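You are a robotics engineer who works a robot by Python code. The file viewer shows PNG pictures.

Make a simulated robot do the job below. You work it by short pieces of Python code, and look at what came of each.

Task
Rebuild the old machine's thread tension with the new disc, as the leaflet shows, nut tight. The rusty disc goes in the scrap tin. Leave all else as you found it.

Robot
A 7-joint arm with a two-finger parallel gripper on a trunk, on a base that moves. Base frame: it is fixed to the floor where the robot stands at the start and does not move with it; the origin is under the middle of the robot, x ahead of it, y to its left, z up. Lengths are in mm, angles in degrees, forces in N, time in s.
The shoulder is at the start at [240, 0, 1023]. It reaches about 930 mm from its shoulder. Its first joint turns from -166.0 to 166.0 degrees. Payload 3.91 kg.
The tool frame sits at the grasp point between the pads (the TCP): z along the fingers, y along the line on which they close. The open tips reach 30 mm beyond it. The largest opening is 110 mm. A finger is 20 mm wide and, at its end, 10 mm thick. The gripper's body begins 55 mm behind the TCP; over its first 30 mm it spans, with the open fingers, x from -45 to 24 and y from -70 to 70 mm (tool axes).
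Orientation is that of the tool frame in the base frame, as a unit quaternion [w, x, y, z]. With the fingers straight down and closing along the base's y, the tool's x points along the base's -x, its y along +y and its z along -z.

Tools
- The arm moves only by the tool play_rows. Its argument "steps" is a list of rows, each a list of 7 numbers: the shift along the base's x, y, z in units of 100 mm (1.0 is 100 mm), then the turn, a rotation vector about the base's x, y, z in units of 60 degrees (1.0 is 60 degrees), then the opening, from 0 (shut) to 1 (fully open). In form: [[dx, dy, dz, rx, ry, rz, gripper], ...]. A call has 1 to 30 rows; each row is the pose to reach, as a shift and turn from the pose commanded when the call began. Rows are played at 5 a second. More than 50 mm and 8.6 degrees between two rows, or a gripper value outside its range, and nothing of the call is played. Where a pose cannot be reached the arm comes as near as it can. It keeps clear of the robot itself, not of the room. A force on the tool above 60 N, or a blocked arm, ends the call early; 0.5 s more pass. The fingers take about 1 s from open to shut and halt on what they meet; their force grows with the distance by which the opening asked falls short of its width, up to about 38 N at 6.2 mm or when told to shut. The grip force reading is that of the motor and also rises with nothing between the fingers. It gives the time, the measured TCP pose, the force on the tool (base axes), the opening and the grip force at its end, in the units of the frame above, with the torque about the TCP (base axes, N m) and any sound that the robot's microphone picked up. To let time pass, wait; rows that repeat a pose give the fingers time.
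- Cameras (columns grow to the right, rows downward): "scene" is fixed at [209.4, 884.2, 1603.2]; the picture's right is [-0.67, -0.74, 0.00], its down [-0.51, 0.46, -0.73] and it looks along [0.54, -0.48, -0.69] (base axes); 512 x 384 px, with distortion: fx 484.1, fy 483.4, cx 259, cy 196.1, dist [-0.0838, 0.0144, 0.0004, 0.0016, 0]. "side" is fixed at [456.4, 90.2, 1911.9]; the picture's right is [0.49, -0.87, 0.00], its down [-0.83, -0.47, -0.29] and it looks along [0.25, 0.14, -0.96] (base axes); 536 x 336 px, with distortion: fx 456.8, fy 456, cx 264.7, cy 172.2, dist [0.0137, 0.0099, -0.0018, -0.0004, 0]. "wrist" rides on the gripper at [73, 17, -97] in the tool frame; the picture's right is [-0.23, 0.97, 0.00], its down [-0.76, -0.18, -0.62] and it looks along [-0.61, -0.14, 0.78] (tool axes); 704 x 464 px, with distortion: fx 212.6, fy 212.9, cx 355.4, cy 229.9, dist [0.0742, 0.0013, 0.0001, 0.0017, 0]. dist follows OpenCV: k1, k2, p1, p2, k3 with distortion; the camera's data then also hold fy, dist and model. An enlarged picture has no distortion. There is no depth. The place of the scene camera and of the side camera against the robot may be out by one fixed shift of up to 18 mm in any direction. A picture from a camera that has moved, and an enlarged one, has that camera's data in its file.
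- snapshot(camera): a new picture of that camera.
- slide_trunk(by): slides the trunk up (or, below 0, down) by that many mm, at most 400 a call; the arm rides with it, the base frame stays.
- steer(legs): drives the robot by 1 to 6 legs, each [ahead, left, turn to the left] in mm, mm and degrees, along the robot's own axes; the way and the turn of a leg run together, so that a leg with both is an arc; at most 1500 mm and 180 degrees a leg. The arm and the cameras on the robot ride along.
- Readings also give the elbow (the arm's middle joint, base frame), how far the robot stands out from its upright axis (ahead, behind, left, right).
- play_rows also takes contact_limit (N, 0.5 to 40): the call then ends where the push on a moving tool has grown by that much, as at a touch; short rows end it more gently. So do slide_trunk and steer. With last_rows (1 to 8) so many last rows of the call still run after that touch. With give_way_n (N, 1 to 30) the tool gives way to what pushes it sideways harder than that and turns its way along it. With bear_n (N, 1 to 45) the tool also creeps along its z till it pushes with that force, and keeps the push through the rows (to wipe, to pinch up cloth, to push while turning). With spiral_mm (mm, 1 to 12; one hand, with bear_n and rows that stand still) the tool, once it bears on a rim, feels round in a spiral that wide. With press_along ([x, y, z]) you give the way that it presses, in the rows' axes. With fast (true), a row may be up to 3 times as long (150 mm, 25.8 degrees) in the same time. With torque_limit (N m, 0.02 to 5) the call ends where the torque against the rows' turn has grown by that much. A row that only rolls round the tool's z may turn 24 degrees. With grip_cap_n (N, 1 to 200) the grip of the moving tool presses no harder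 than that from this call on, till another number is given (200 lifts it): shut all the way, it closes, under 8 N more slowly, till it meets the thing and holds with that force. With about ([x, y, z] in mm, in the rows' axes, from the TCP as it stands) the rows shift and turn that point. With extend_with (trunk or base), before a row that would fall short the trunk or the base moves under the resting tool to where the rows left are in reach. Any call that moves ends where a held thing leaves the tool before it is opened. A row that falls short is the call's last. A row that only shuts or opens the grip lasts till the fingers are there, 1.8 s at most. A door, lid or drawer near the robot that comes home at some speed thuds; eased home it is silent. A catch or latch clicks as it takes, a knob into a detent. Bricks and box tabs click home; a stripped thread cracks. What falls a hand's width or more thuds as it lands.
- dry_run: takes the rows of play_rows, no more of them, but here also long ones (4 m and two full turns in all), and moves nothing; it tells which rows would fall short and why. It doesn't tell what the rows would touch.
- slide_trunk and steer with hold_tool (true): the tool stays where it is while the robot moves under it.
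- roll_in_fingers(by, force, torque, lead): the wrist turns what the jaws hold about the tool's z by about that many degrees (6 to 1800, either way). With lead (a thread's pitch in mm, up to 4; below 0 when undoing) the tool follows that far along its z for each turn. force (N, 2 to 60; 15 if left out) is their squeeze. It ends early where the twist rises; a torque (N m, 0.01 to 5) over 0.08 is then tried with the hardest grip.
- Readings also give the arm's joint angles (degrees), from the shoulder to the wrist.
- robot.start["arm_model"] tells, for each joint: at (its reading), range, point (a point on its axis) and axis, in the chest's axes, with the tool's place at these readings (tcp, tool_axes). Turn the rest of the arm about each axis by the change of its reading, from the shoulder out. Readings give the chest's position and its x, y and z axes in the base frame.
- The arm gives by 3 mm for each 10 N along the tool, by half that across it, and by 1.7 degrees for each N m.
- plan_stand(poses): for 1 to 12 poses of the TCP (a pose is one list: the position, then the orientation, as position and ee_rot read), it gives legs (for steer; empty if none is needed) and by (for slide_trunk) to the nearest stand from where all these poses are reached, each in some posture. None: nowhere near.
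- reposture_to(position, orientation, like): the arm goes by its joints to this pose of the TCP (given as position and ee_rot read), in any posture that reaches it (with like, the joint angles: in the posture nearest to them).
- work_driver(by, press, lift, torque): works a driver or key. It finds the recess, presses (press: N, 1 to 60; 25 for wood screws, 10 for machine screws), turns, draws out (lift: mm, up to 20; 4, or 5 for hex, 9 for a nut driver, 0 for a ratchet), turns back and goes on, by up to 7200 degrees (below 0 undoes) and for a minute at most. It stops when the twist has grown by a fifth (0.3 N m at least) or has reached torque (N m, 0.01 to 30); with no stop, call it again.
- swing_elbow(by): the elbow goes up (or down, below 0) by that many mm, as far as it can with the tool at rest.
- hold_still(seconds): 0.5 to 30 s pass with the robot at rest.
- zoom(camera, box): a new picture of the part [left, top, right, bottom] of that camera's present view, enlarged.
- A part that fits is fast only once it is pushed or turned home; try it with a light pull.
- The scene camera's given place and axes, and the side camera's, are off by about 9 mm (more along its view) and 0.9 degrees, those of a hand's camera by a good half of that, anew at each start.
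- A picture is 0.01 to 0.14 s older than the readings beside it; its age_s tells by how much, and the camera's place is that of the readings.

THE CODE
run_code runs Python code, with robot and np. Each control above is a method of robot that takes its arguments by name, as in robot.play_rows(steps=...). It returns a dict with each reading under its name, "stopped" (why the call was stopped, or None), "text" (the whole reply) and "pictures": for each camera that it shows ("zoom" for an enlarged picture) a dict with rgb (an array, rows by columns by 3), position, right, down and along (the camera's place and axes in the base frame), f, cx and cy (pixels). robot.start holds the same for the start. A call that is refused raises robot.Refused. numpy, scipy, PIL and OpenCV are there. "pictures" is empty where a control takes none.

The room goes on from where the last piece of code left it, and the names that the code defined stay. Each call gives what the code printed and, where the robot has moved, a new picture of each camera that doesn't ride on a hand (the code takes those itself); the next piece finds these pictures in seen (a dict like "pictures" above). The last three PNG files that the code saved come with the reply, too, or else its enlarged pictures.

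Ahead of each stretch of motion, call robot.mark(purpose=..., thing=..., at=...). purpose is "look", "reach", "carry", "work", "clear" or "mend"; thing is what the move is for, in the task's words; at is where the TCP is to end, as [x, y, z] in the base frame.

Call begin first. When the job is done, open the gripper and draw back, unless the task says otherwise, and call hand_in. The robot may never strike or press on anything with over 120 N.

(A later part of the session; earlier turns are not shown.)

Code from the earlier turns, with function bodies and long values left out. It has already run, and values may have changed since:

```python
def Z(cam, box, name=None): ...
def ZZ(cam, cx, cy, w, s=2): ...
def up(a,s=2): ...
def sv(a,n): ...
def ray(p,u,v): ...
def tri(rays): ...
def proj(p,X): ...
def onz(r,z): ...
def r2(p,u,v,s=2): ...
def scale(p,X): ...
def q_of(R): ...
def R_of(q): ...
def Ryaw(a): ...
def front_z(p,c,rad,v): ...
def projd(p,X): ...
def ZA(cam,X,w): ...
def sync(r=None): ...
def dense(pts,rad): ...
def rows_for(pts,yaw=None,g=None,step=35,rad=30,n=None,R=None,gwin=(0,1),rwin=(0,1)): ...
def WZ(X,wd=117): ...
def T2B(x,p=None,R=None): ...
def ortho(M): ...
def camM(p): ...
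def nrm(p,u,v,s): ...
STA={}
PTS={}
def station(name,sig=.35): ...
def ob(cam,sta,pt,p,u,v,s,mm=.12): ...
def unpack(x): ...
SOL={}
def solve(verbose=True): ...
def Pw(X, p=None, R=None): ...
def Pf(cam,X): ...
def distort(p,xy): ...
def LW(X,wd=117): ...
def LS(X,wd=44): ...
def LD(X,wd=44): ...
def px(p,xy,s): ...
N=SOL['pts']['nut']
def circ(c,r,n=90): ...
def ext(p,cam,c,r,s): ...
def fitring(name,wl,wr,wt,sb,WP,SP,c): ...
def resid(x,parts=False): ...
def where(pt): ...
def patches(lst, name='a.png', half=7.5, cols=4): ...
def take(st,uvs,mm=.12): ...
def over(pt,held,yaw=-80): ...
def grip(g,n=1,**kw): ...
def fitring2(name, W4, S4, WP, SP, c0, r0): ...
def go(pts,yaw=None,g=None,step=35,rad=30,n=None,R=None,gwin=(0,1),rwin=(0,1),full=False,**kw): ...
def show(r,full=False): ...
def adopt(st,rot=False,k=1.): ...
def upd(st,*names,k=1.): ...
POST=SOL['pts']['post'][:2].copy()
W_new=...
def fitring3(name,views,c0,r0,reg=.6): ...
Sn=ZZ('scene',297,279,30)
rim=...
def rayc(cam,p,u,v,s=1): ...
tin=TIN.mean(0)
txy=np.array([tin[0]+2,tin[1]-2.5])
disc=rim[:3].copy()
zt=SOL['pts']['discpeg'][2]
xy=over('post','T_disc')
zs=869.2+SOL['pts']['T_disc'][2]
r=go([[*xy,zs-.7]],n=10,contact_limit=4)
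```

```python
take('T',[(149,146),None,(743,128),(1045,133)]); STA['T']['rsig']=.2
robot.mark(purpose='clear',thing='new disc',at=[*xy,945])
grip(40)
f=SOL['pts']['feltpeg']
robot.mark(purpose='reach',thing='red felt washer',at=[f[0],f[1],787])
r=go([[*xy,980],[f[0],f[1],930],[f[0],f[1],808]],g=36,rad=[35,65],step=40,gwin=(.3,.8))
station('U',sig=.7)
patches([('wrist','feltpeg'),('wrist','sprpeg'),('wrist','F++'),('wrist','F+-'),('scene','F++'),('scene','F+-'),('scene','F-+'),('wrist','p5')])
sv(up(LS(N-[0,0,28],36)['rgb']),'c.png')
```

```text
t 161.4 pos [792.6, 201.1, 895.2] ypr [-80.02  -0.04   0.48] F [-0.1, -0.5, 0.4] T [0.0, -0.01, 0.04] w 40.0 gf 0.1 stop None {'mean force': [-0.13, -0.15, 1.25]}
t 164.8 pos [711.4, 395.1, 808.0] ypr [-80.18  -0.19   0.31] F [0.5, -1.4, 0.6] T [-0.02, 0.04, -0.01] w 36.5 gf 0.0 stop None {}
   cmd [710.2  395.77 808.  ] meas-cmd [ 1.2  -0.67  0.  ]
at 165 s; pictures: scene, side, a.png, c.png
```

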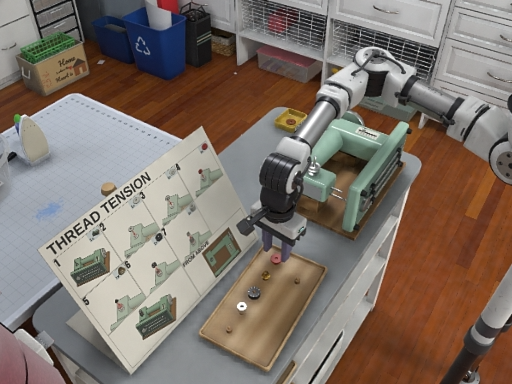

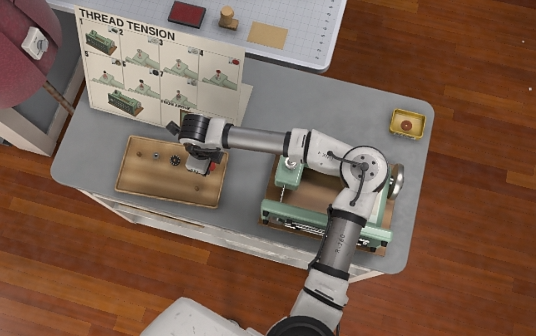

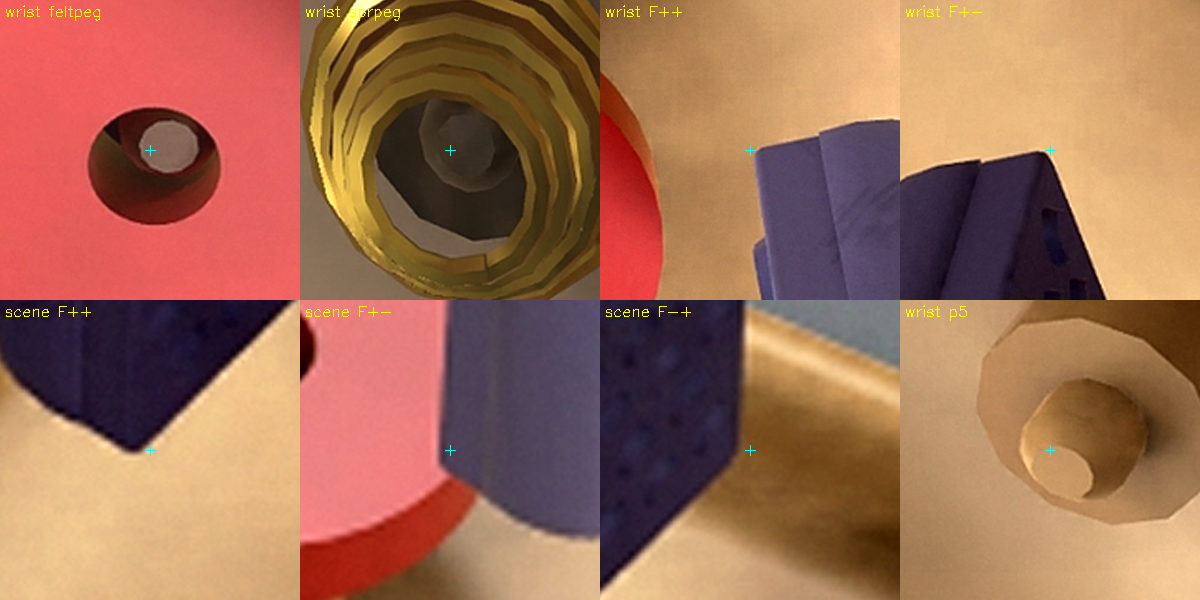

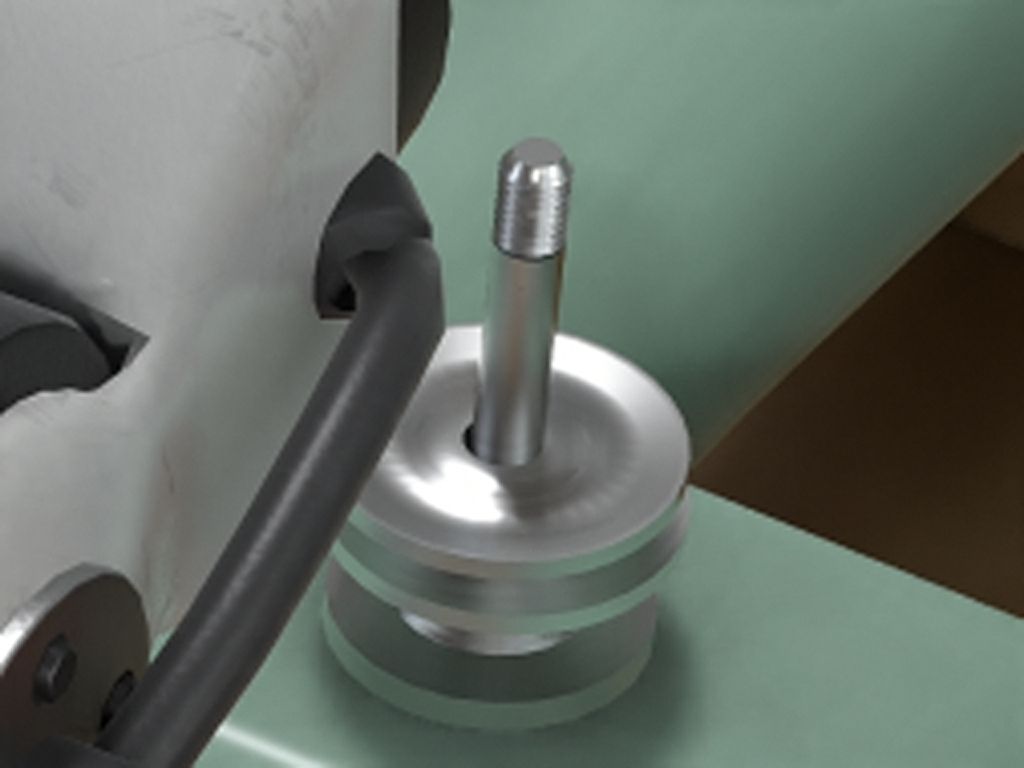

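```python
STA['U']['g']=36.8
take('U',[(154.5,165),(451,173),(753,149),(1047,151),(134,457),(437,464),(736,458),(1061,473)])
upd('U','feltpeg',k=.7)
f=SOL['pts']['feltpeg']; xy=f[:2]+[.2,-.1]
r=go([[*xy,f[2]+24.0]],step=9)
r=grip(0,grip_cap_n=14)
if 24<r['grip_width']<26.5:
    robot.mark(purpose='carry',thing='red felt washer',at=[*POST,901.5])
    r=go([[*xy,925],[*POST,995],[*POST,960]],rad=[65,30],step=36)
    station('V',sig=.7)
    PTS['T_felt2']=np.array([0,0,24.5])
    patches([('wrist','post'),('wrist','T_felt2'),('scene','F++'),('scene','F+-'),('scene','T_felt2')],cols=5)
    SS=LS(T2B([0,0,40]),40);sv(up(SS['rgb']),'c.png')
```

```text
tip err [-0.13  0.92  0.04] rot [-80.22   0.01   0.04] {'feltpeg': array([710.21, 395.66, 762.49])}
t 165.9 pos [711.2, 393.5, 787.5] ypr [-80.18  -0.19   0.31] F [-0.9, -0.1, 0.1] T [0.02, 0.01, -0.01] w 36.5 gf 0.0 stop None {}
   cmd [710.41 395.56 786.49] meas-cmd [ 0.79 -2.06  1.01]
t 167.8 pos [711.2, 393.6, 787.5] ypr [-80.18  -0.19   0.31] F [-0.9, 0.0, -0.3] T [0.01, 0.01, 0.0] w 25.4 gf 12.0 stop None {'mean force': [0.03, -0.23, 0.04]}
t 171.4 pos [793.2, 199.5, 960.2] ypr [-80.18  -0.19   0.31] F [0.4, 0.5, 0.1] T [0.03, 0.01, 0.02] w 25.4 gf 11.1 stop None {}
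   cmd [792.61 200.67 960.  ] meas-cmd [ 0.59 -1.17  0.2 ]
at 171 s; pictures: scene, side, a.png, c.png
```

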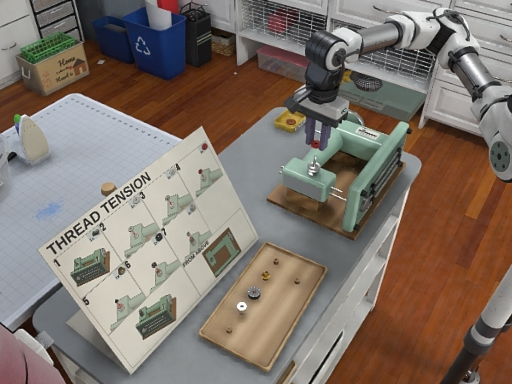

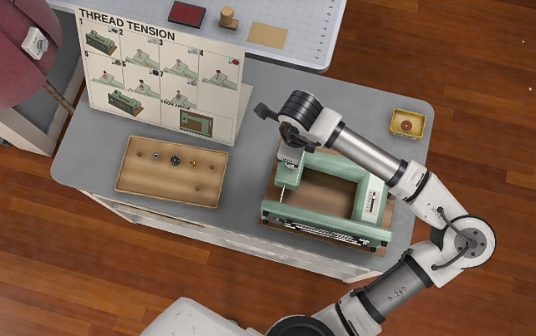

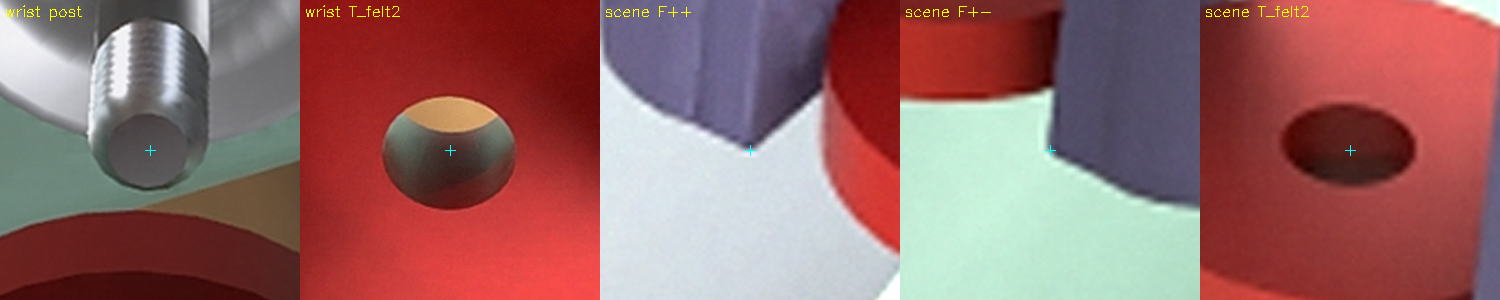

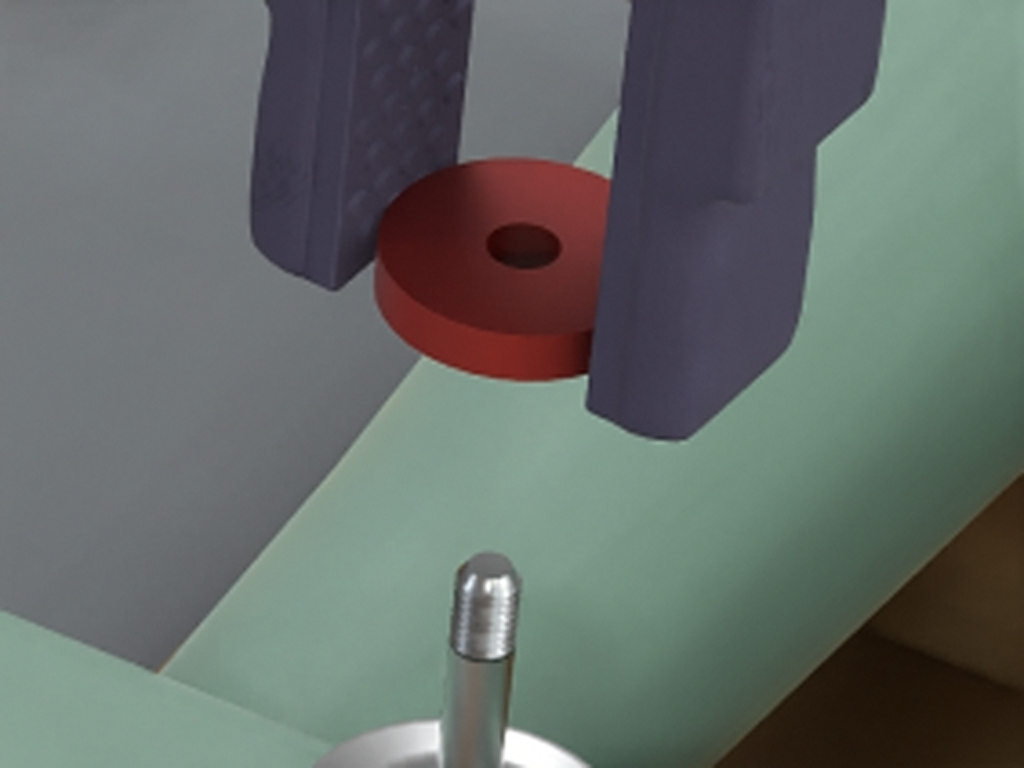

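```python
take('V',[(148,150),(449.5,152.5),(749,151),(1047,151),(1349,145)])
upd('V','T_felt2','post',k=.5)
xy=over('post','T_felt2')-[.1,.2]; zs=877.2+SOL['pts']['T_felt2'][2]
r=go([[*xy,948],[*xy,936]],step=12)
r=go([[*xy,zs-.8]],n=10,contact_limit=4)
patches([('wrist','post'),('wrist','T_felt2'),('scene','F++'),('scene','F+-')])
sv(up(LS(N-[0,0,22],36)['rgb']),'c.png')
```

```text
tip err [ 0.1  -0.01 -0.1 ] rot [-80.04  -0.03  -0.  ] {'T_felt2': array([ 0.07, -0.01, 24.12]), 'post': array([792.59, 200.72, 899.82])}
t 172.3 pos [791.8, 199.0, 937.0] ypr [-80.18  -0.19   0.31] F [0.1, -0.3, 0.3] T [-0.02, -0.01, -0.01] w 25.4 gf 11.7 stop None {}
   cmd [792.51 200.46 936.  ] meas-cmd [-0.71 -1.46  1.  ]
t 174.6 pos [793.7, 199.3, 900.3] ypr [-80.18  -0.19   0.31] F [0.8, -0.8, 3.4] T [-0.04, -0.05, 0.0] w 25.4 gf 11.0 stop None {}
   cmd [792.51 200.46 900.52] meas-cmd [ 1.19 -1.16 -0.22]
at 175 s; pictures: scene, side, a.png, c.png
```

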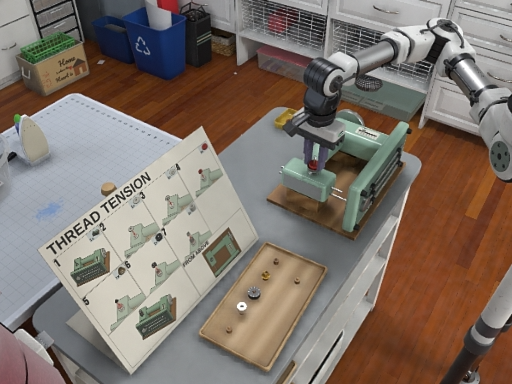

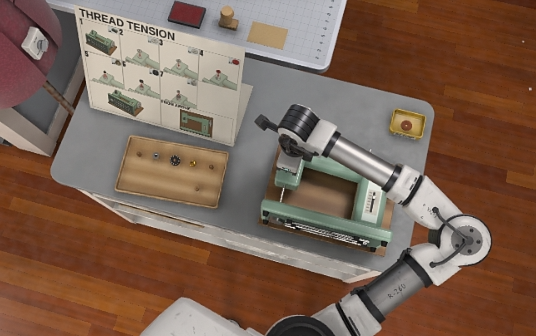

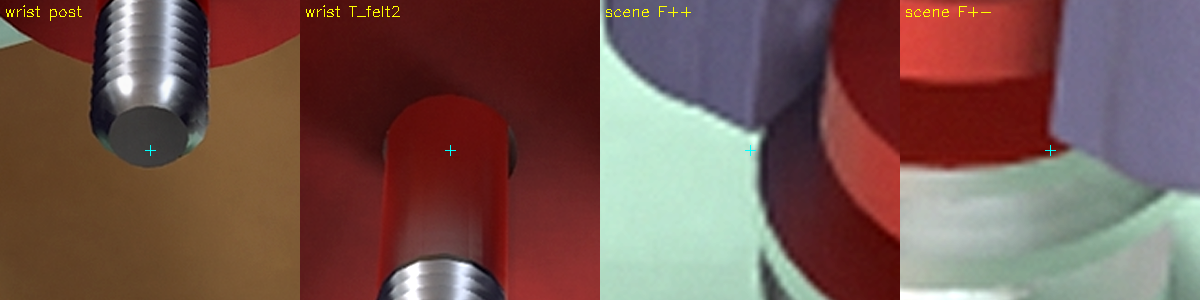

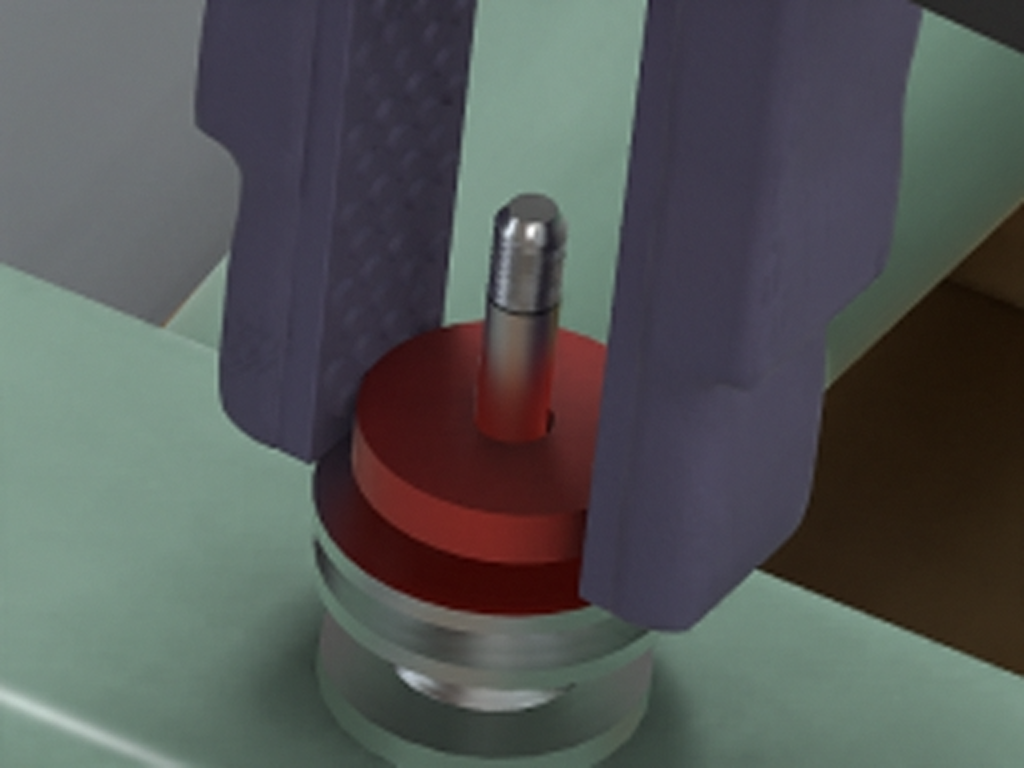

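```python
robot.mark(purpose='clear',thing='red felt washer',at=[*xy,945])
grip(35)
f=SOL['pts']['sprpeg']
robot.mark(purpose='reach',thing='spring',at=[f[0],f[1],784])
r=go([[*xy,980],[f[0],f[1],930],[f[0],f[1],806]],g=28,rad=[35,65],step=40,gwin=(.3,.8))
station('W',sig=.7)
patches([('wrist','sprpeg'),('wrist','p2'),('wrist','F++'),('wrist','F+-'),('scene','F++'),('scene','F+-'),('scene','F-+'),('scene','sprpeg')])
sv(up(LS(N-[0,0,22],36)['rgb']),'c.png')
```

```text
t 175.4 pos [793.4, 200.3, 900.9] ypr [-80.18  -0.19   0.31] F [0.0, 0.5, 0.0] T [0.02, 0.02, 0.01] w 35.4 gf 0.1 stop None {'mean force': [0.49, -0.13, 1.58]}
t 179.1 pos [695.0, 442.2, 807.2] ypr [-80.18   0.06   0.25] F [-0.5, -0.1, -0.3] T [-0.02, 0.03, 0.0] w 29.1 gf 0.0 stop None {}
   cmd [694.83 442.22 806.  ] meas-cmd [ 0.17 -0.02  1.2 ]
at 179 s; pictures: scene, side, a.png, c.png
```

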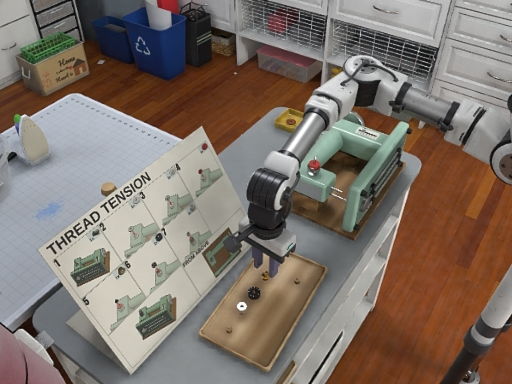

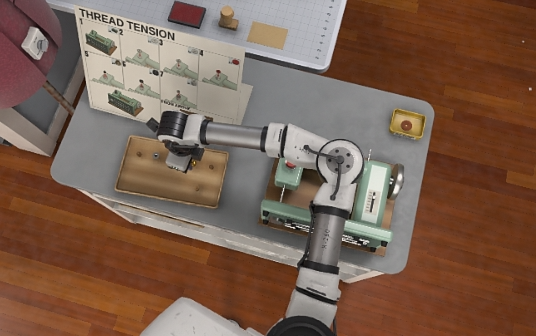

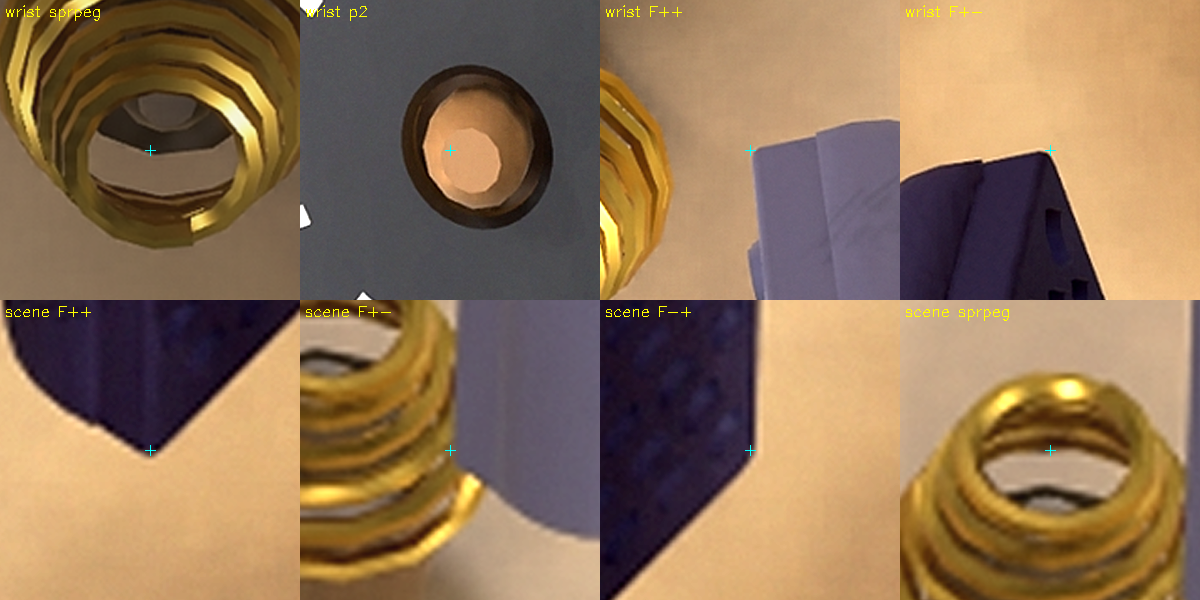

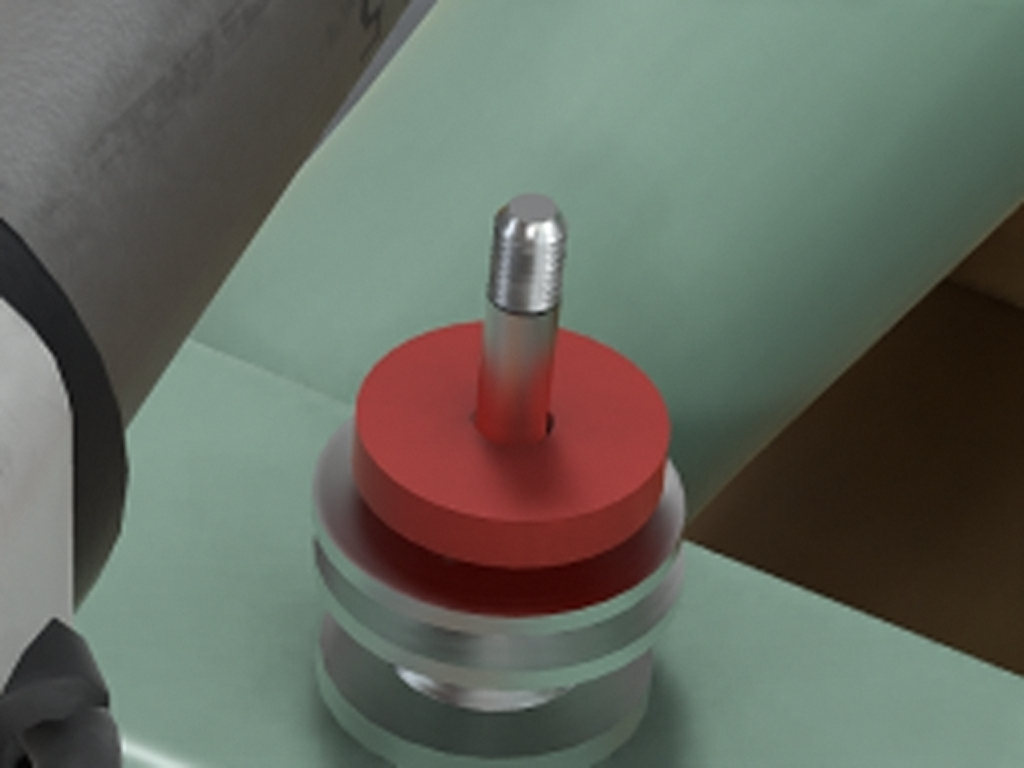

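```python
STA['W']['g']=29.2
take('W',[(163,160),(471,160),(750,150),(1048,151),(150,460),(456,468),(754,458),(1055,451)])
upd('W','sprpeg',k=.7)
f=SOL['pts']['sprpeg']; xy=f[:2]+[-.25,.2]
r=go([[*xy,f[2]+18.8]],step=9)
r=grip(0,grip_cap_n=6)
station('X',sig=.7)
PTS['T_spr2']=np.array([-.2,.2,19.3])
patches([('wrist','T_spr2'),('wrist','p2'),('scene','F++'),('scene','F+-'),('scene','T_spr2')],cols=5)
sv(up(LS(SOL['pts']['p1'],36)['rgb']),'c.png')
```

```text
tip err [-0.72  0.48  0.18] rot [-79.97   0.03   0.16] {'sprpeg': array([694.82, 442.15, 764.87])}
t 180.2 pos [695.4, 442.0, 783.5] ypr [-80.18   0.06   0.25] F [-0.6, 0.0, -0.9] T [0.02, -0.02, 0.0] w 29.1 gf 0.0 stop None {}
   cmd [694.57 442.35 783.67] meas-cmd [ 0.83 -0.35 -0.17]
t 181.4 pos [695.3, 442.1, 783.6] ypr [-80.18   0.06   0.25] F [-0.2, 0.7, 0.4] T [0.0, -0.01, -0.01] w 18.1 gf 6.0 stop None {'mean force': [-0.12, -0.07, 0.0]}
at 181 s; pictures: scene, side, a.png, c.png
```

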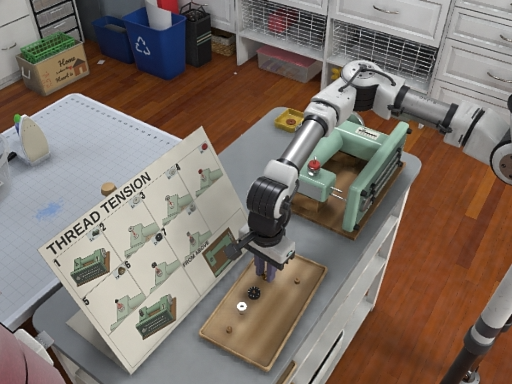

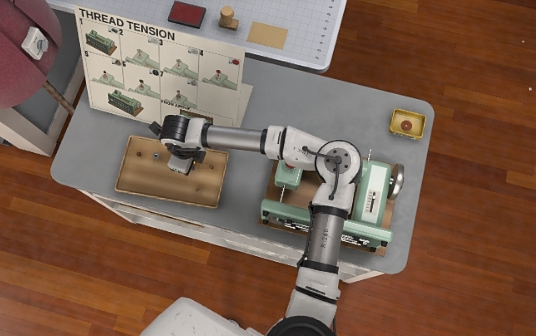

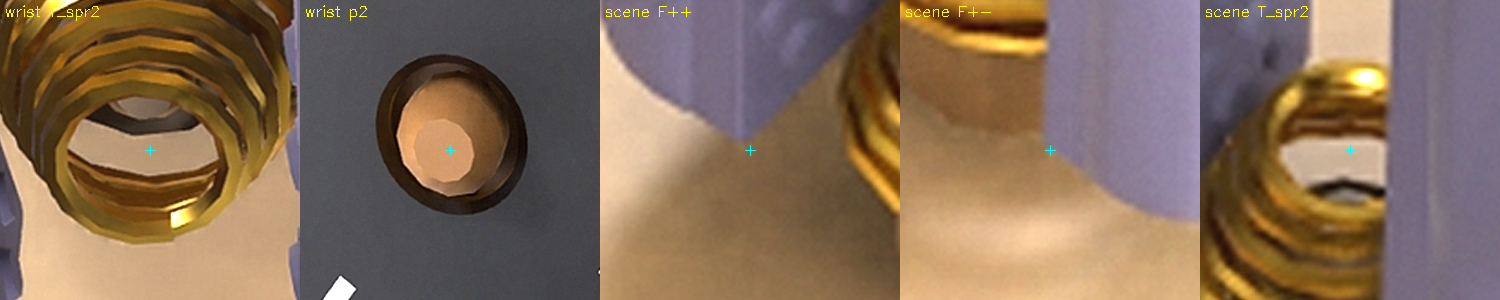

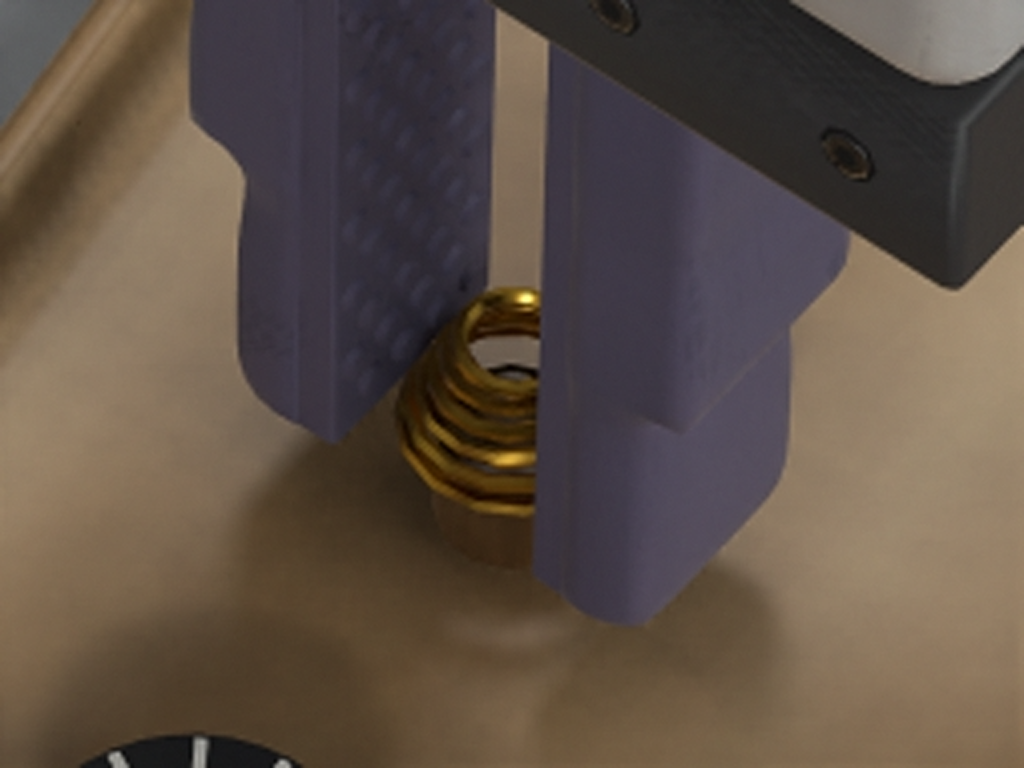

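```python
take('X',[None,(443,150),(744,142),(1043,145),None]); STA['X']['rsig']=.2
robot.mark(purpose='carry',thing='spring',at=[*POST,907.5])
r=go([[*xy,925],[*POST,990],[*POST,952]],rad=[65,30],step=32,grip_cap_n=7)
station('Y',sig=.7)
patches([('wrist','post'),('wrist','T_spr2'),('scene','F++'),('scene','F+-'),('scene','T_spr2')],cols=5)
SY=LS(T2B([0,0,36]),36);sv(up(SY['rgb']),'c.png')
WY=LW(T2B([0,0,30]),117);sv(up(WY['rgb'],1.5),'b.png')
```

```text
t 185.7 pos [792.4, 199.4, 951.7] ypr [-80.18   0.06   0.25] F [0.1, -0.9, -0.6] T [0.01, 0.0, -0.02] w 18.1 gf 6.3 stop None {}
   cmd [792.61 200.67 952.  ] meas-cmd [-0.21 -1.27 -0.3 ]
at 186 s; pictures: scene, side, a.png, c.png, b.png
```

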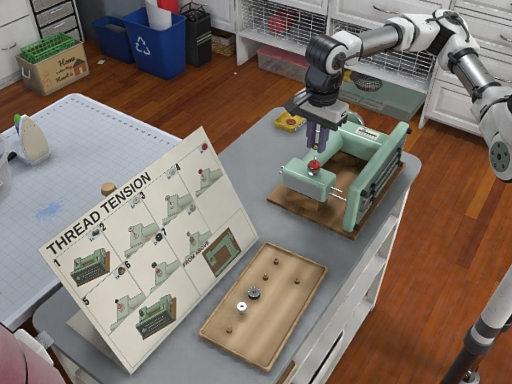

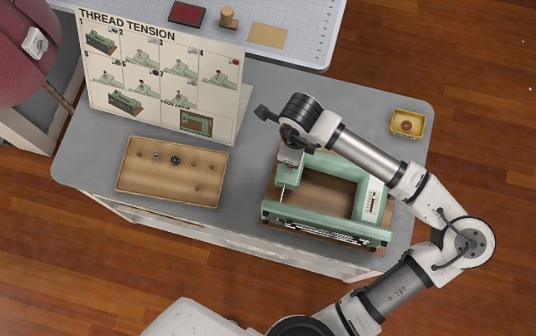

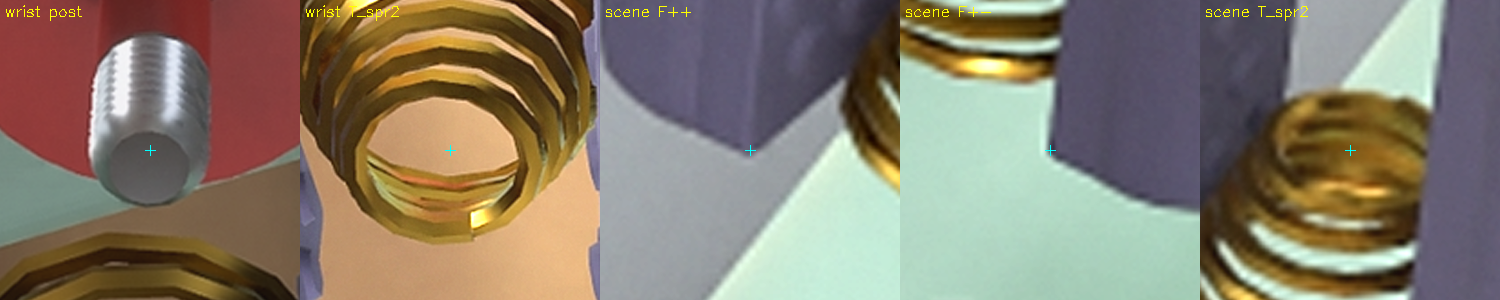

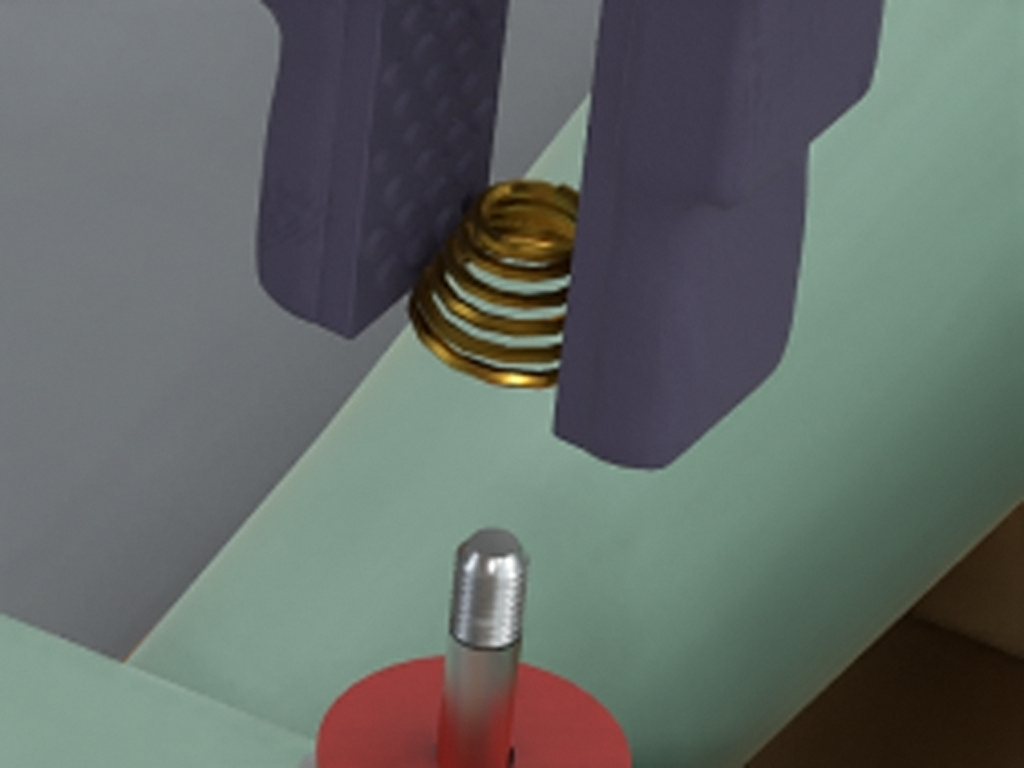

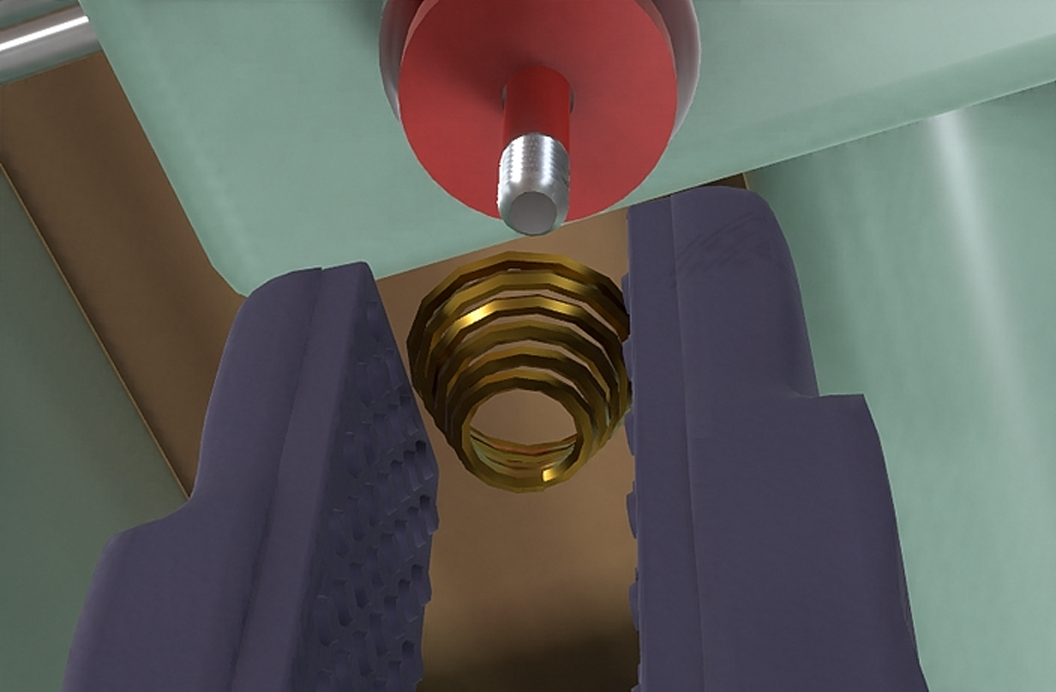

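```python
take('Y',[(150,166),(443,159),(749,157),(1047,155),(1353,145)])
upd('Y','T_spr2','post',k=.6)
xy=over('post','T_spr2')-[0,.1]
r=go([[*xy,943],[*xy,934]],step=10)
r=go([[*xy,907.2]],n=9,contact_limit=2.5)
patches([('wrist','post'),('wrist','T_spr2'),('scene','F++'),('scene','F+-')])
sv(up(LS(N-[0,0,22],36)['rgb']),'c.png')
```

```text
tip err [-0.09  0.37 -0.22] rot [-79.94   0.26   0.11] {'T_spr2': array([-0.07, -0.11, 18.34]), 'post': array([792.59, 200.71, 899.83])}
t 186.6 pos [794.0, 198.8, 933.7] ypr [-80.18   0.06   0.25] F [0.1, 0.0, 0.1] T [-0.04, 0.01, -0.02] w 18.1 gf 6.0 stop None {}
   cmd [792.69 200.69 934.  ] meas-cmd [ 1.31 -1.89 -0.3 ]
t 188.7 pos [794.0, 198.7, 907.5] ypr [-80.18   0.06   0.25] F [1.1, 0.0, 0.8] T [-0.02, -0.01, -0.01] w 17.2 gf 6.2 stop None {}
   cmd [792.69 200.69 907.2 ] meas-cmd [ 1.31 -1.99  0.3 ]
at 189 s; pictures: scene, side, a.png, c.png
```

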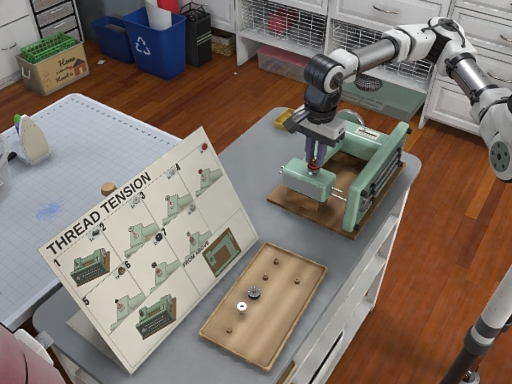

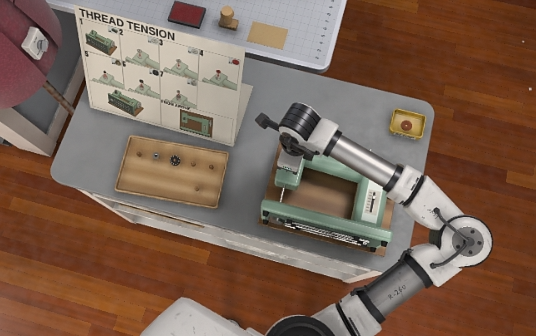

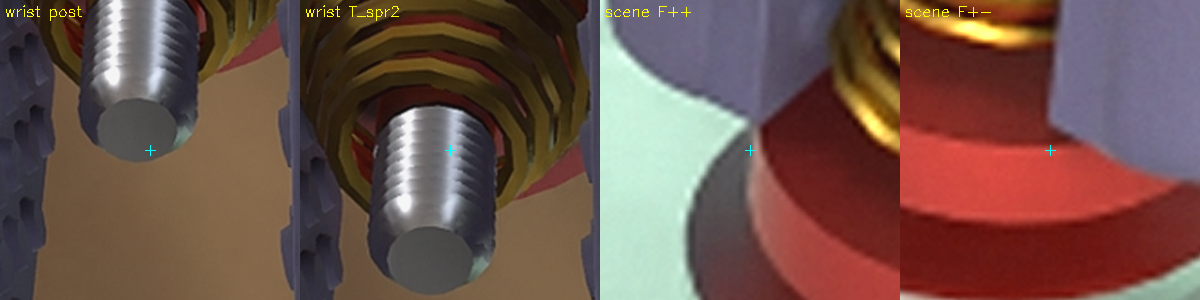

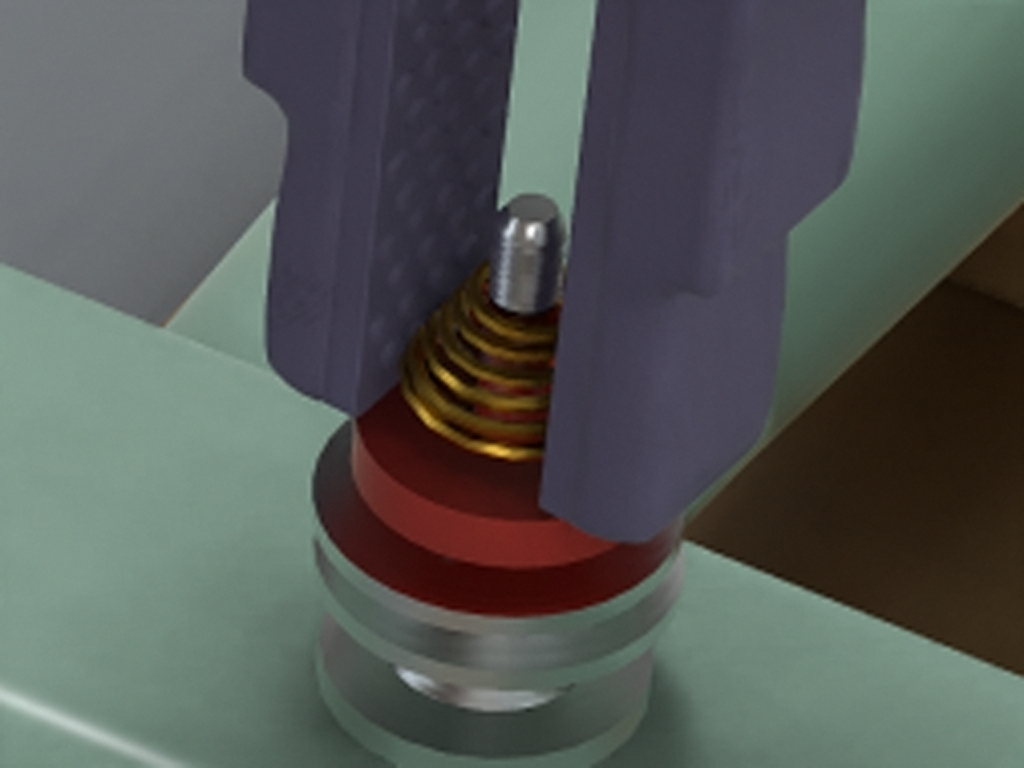

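```python
robot.mark(purpose='clear',thing='spring',at=[*xy,945])
grip(28)
sv(up(LS(N-[0,0,22],36)['rgb']),'c.png');sv(up(LW(N-[0,0,22],117)['rgb'],1.5),'b.png')
```

```text
t 189.5 pos [794.0, 198.7, 907.4] ypr [-80.18   0.06   0.25] F [-0.2, 0.4, 0.4] T [0.01, -0.01, -0.01] w 27.4 gf 0.1 stop None {'mean force': [0.27, -0.15, 0.66]}
at 190 s; pictures: scene, side, c.png, b.png
```

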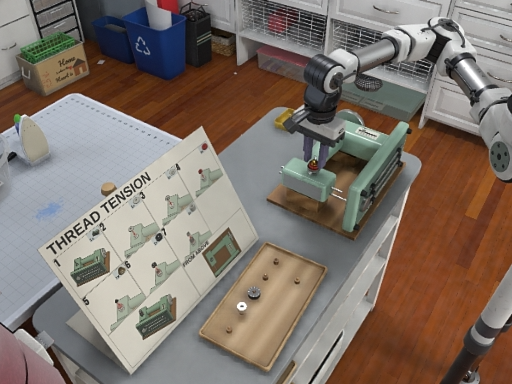

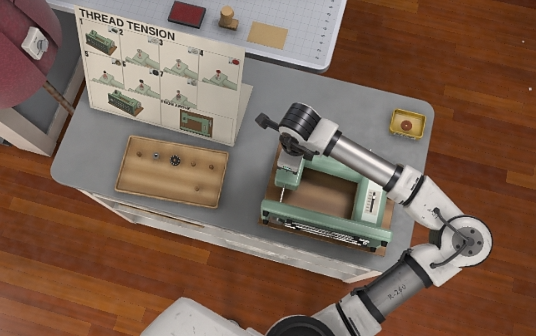

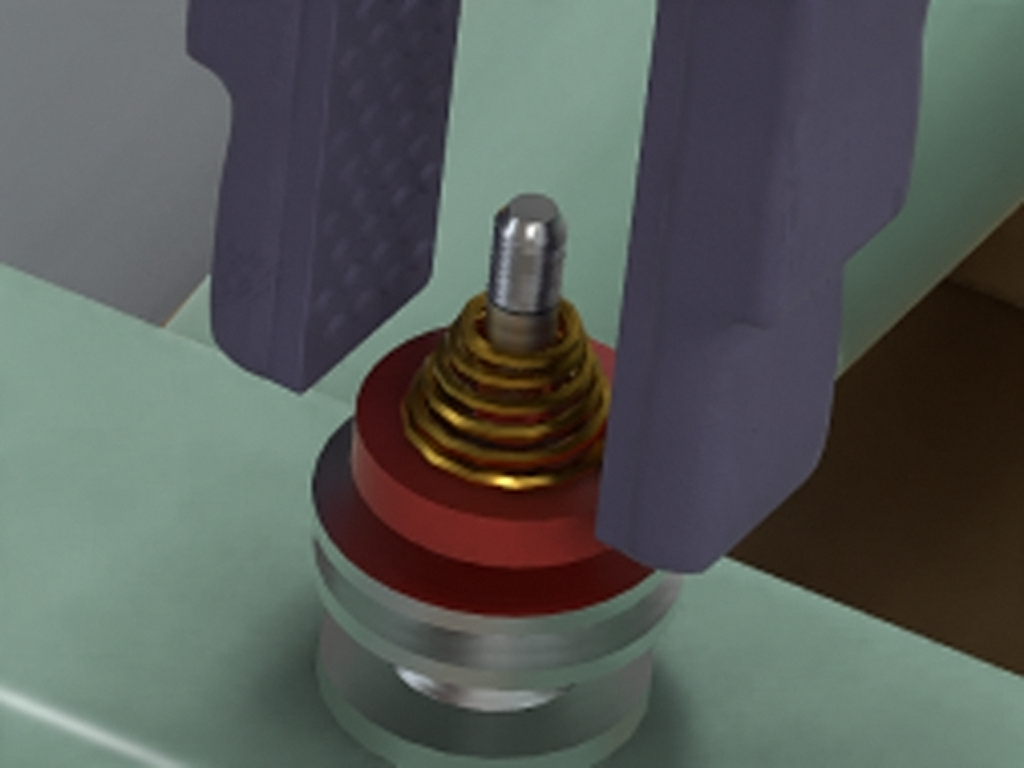

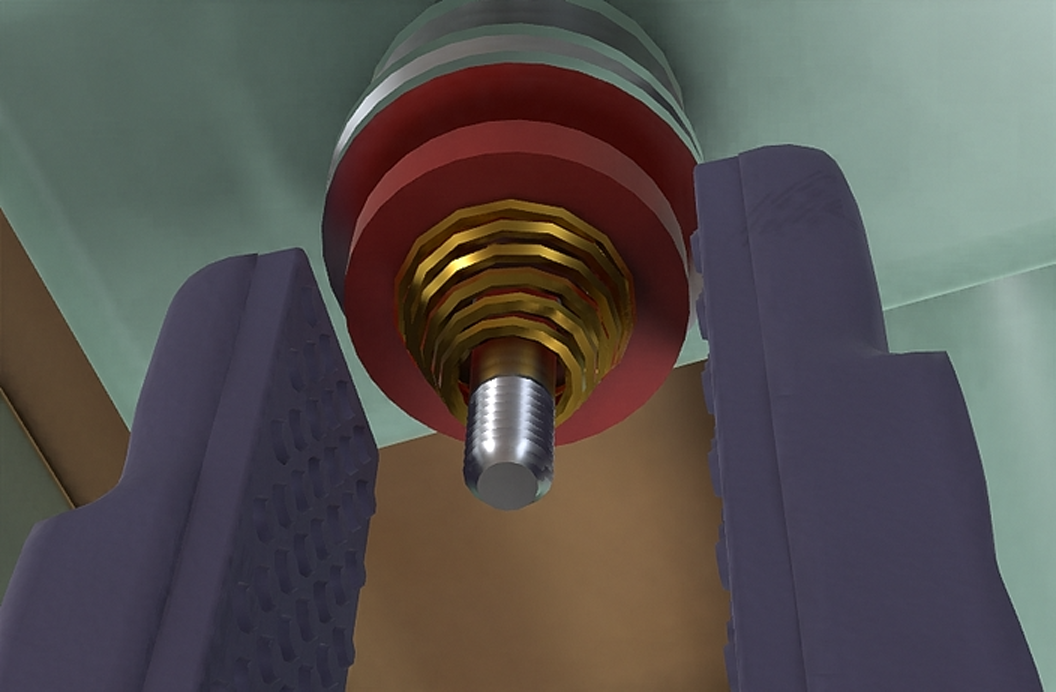

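```python
f=SOL['pts']['dialpeg']
robot.mark(purpose='reach',thing='dial',at=[f[0],f[1],779.6])
r=go([[*xy,980],[f[0],f[1],930],[f[0],f[1],802]],g=37,rad=[35,65],step=40,gwin=(.3,.8))
station('Z',sig=.7)
patches([('wrist','dialpeg'),('wrist','p2'),('wrist','F++'),('wrist','F+-'),('scene','F++'),('scene','F+-'),('scene','F-+'),('wrist','nutpeg')])
```

```text
t 193.4 pos [679.8, 487.1, 801.9] ypr [-79.86  -0.28   0.38] F [-0.2, 0.2, 0.4] T [0.0, -0.03, -0.02] w 36.6 gf 0.1 stop None {}
   cmd [678.51 489.48 802.  ] meas-cmd [ 1.29 -2.38 -0.1 ]
at 193 s; pictures: scene, side, a.png
```

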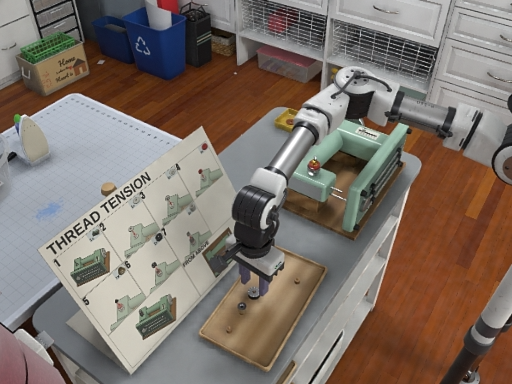

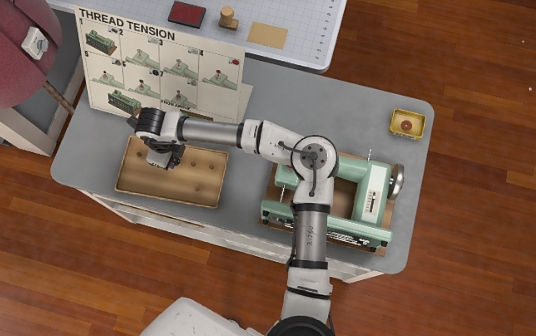

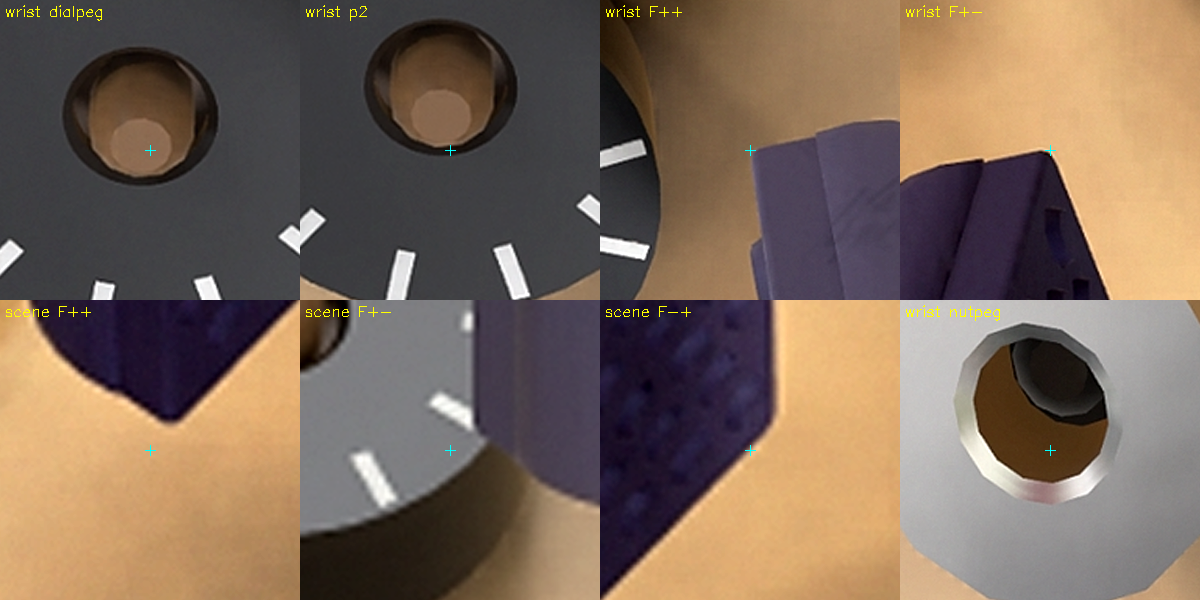

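```python
STA['Z']['sig']=1.2
take('Z',[(140,116),(441,116),(750,150),(1049,151),(170,426),(473,434),(777,421),(1039,413)])
upd('Z','dialpeg','nutpeg',k=.75)
f=SOL['pts']['dialpeg']; xy=f[:2].copy()
r=go([[*xy,f[2]+22.0]],step=9)
r=grip(0,grip_cap_n=14)
if 25<r['grip_width']<27.5:
    robot.mark(purpose='carry',thing='dial',at=[*POST,912.5])
    r=go([[*xy,925],[*POST,997],[*POST,962]],rad=[65,30],step=38)
    station('AA',sig=1.)
    PTS['T_dial2']=np.array([0,0,22.4])
    patches([('wrist','post'),('wrist','T_dial2'),('scene','F++'),('scene','F+-'),('scene','T_dial2')],cols=5)
    SS=LS(T2B([0,0,40]),40);sv(up(SS['rgb']),'c.png')
```

```text
tip err [ 0.17 -1.69  0.15] rot [-80.1   -0.2    0.27] {'dialpeg': array([678.45, 489.56, 756.46]), 'nutpeg': array([662.59, 536.61, 767.48])}
t 194.5 pos [678.8, 489.7, 778.6] ypr [-79.86  -0.28   0.38] F [-0.7, -1.1, -0.1] T [0.0, 0.01, 0.0] w 36.6 gf 0.1 stop None {}
   cmd [678.45 489.56 778.46] meas-cmd [0.35 0.14 0.14]
t 196.2 pos [678.9, 489.6, 778.7] ypr [-79.86  -0.28   0.38] F [-0.1, 0.1, 0.1] T [0.0, 0.0, 0.0] w 25.8 gf 11.2 stop None {'mean force': [-0.19, 0.08, 0.04]}
t 200.4 pos [793.1, 200.6, 961.7] ypr [-79.86  -0.28   0.38] F [-1.0, 0.0, -0.2] T [-0.02, -0.01, 0.0] w 25.8 gf 11.7 stop None {}
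   cmd [792.61 200.67 962.  ] meas-cmd [ 0.49 -0.07 -0.3 ]
at 200 s; pictures: scene, side, a.png, c.png
```

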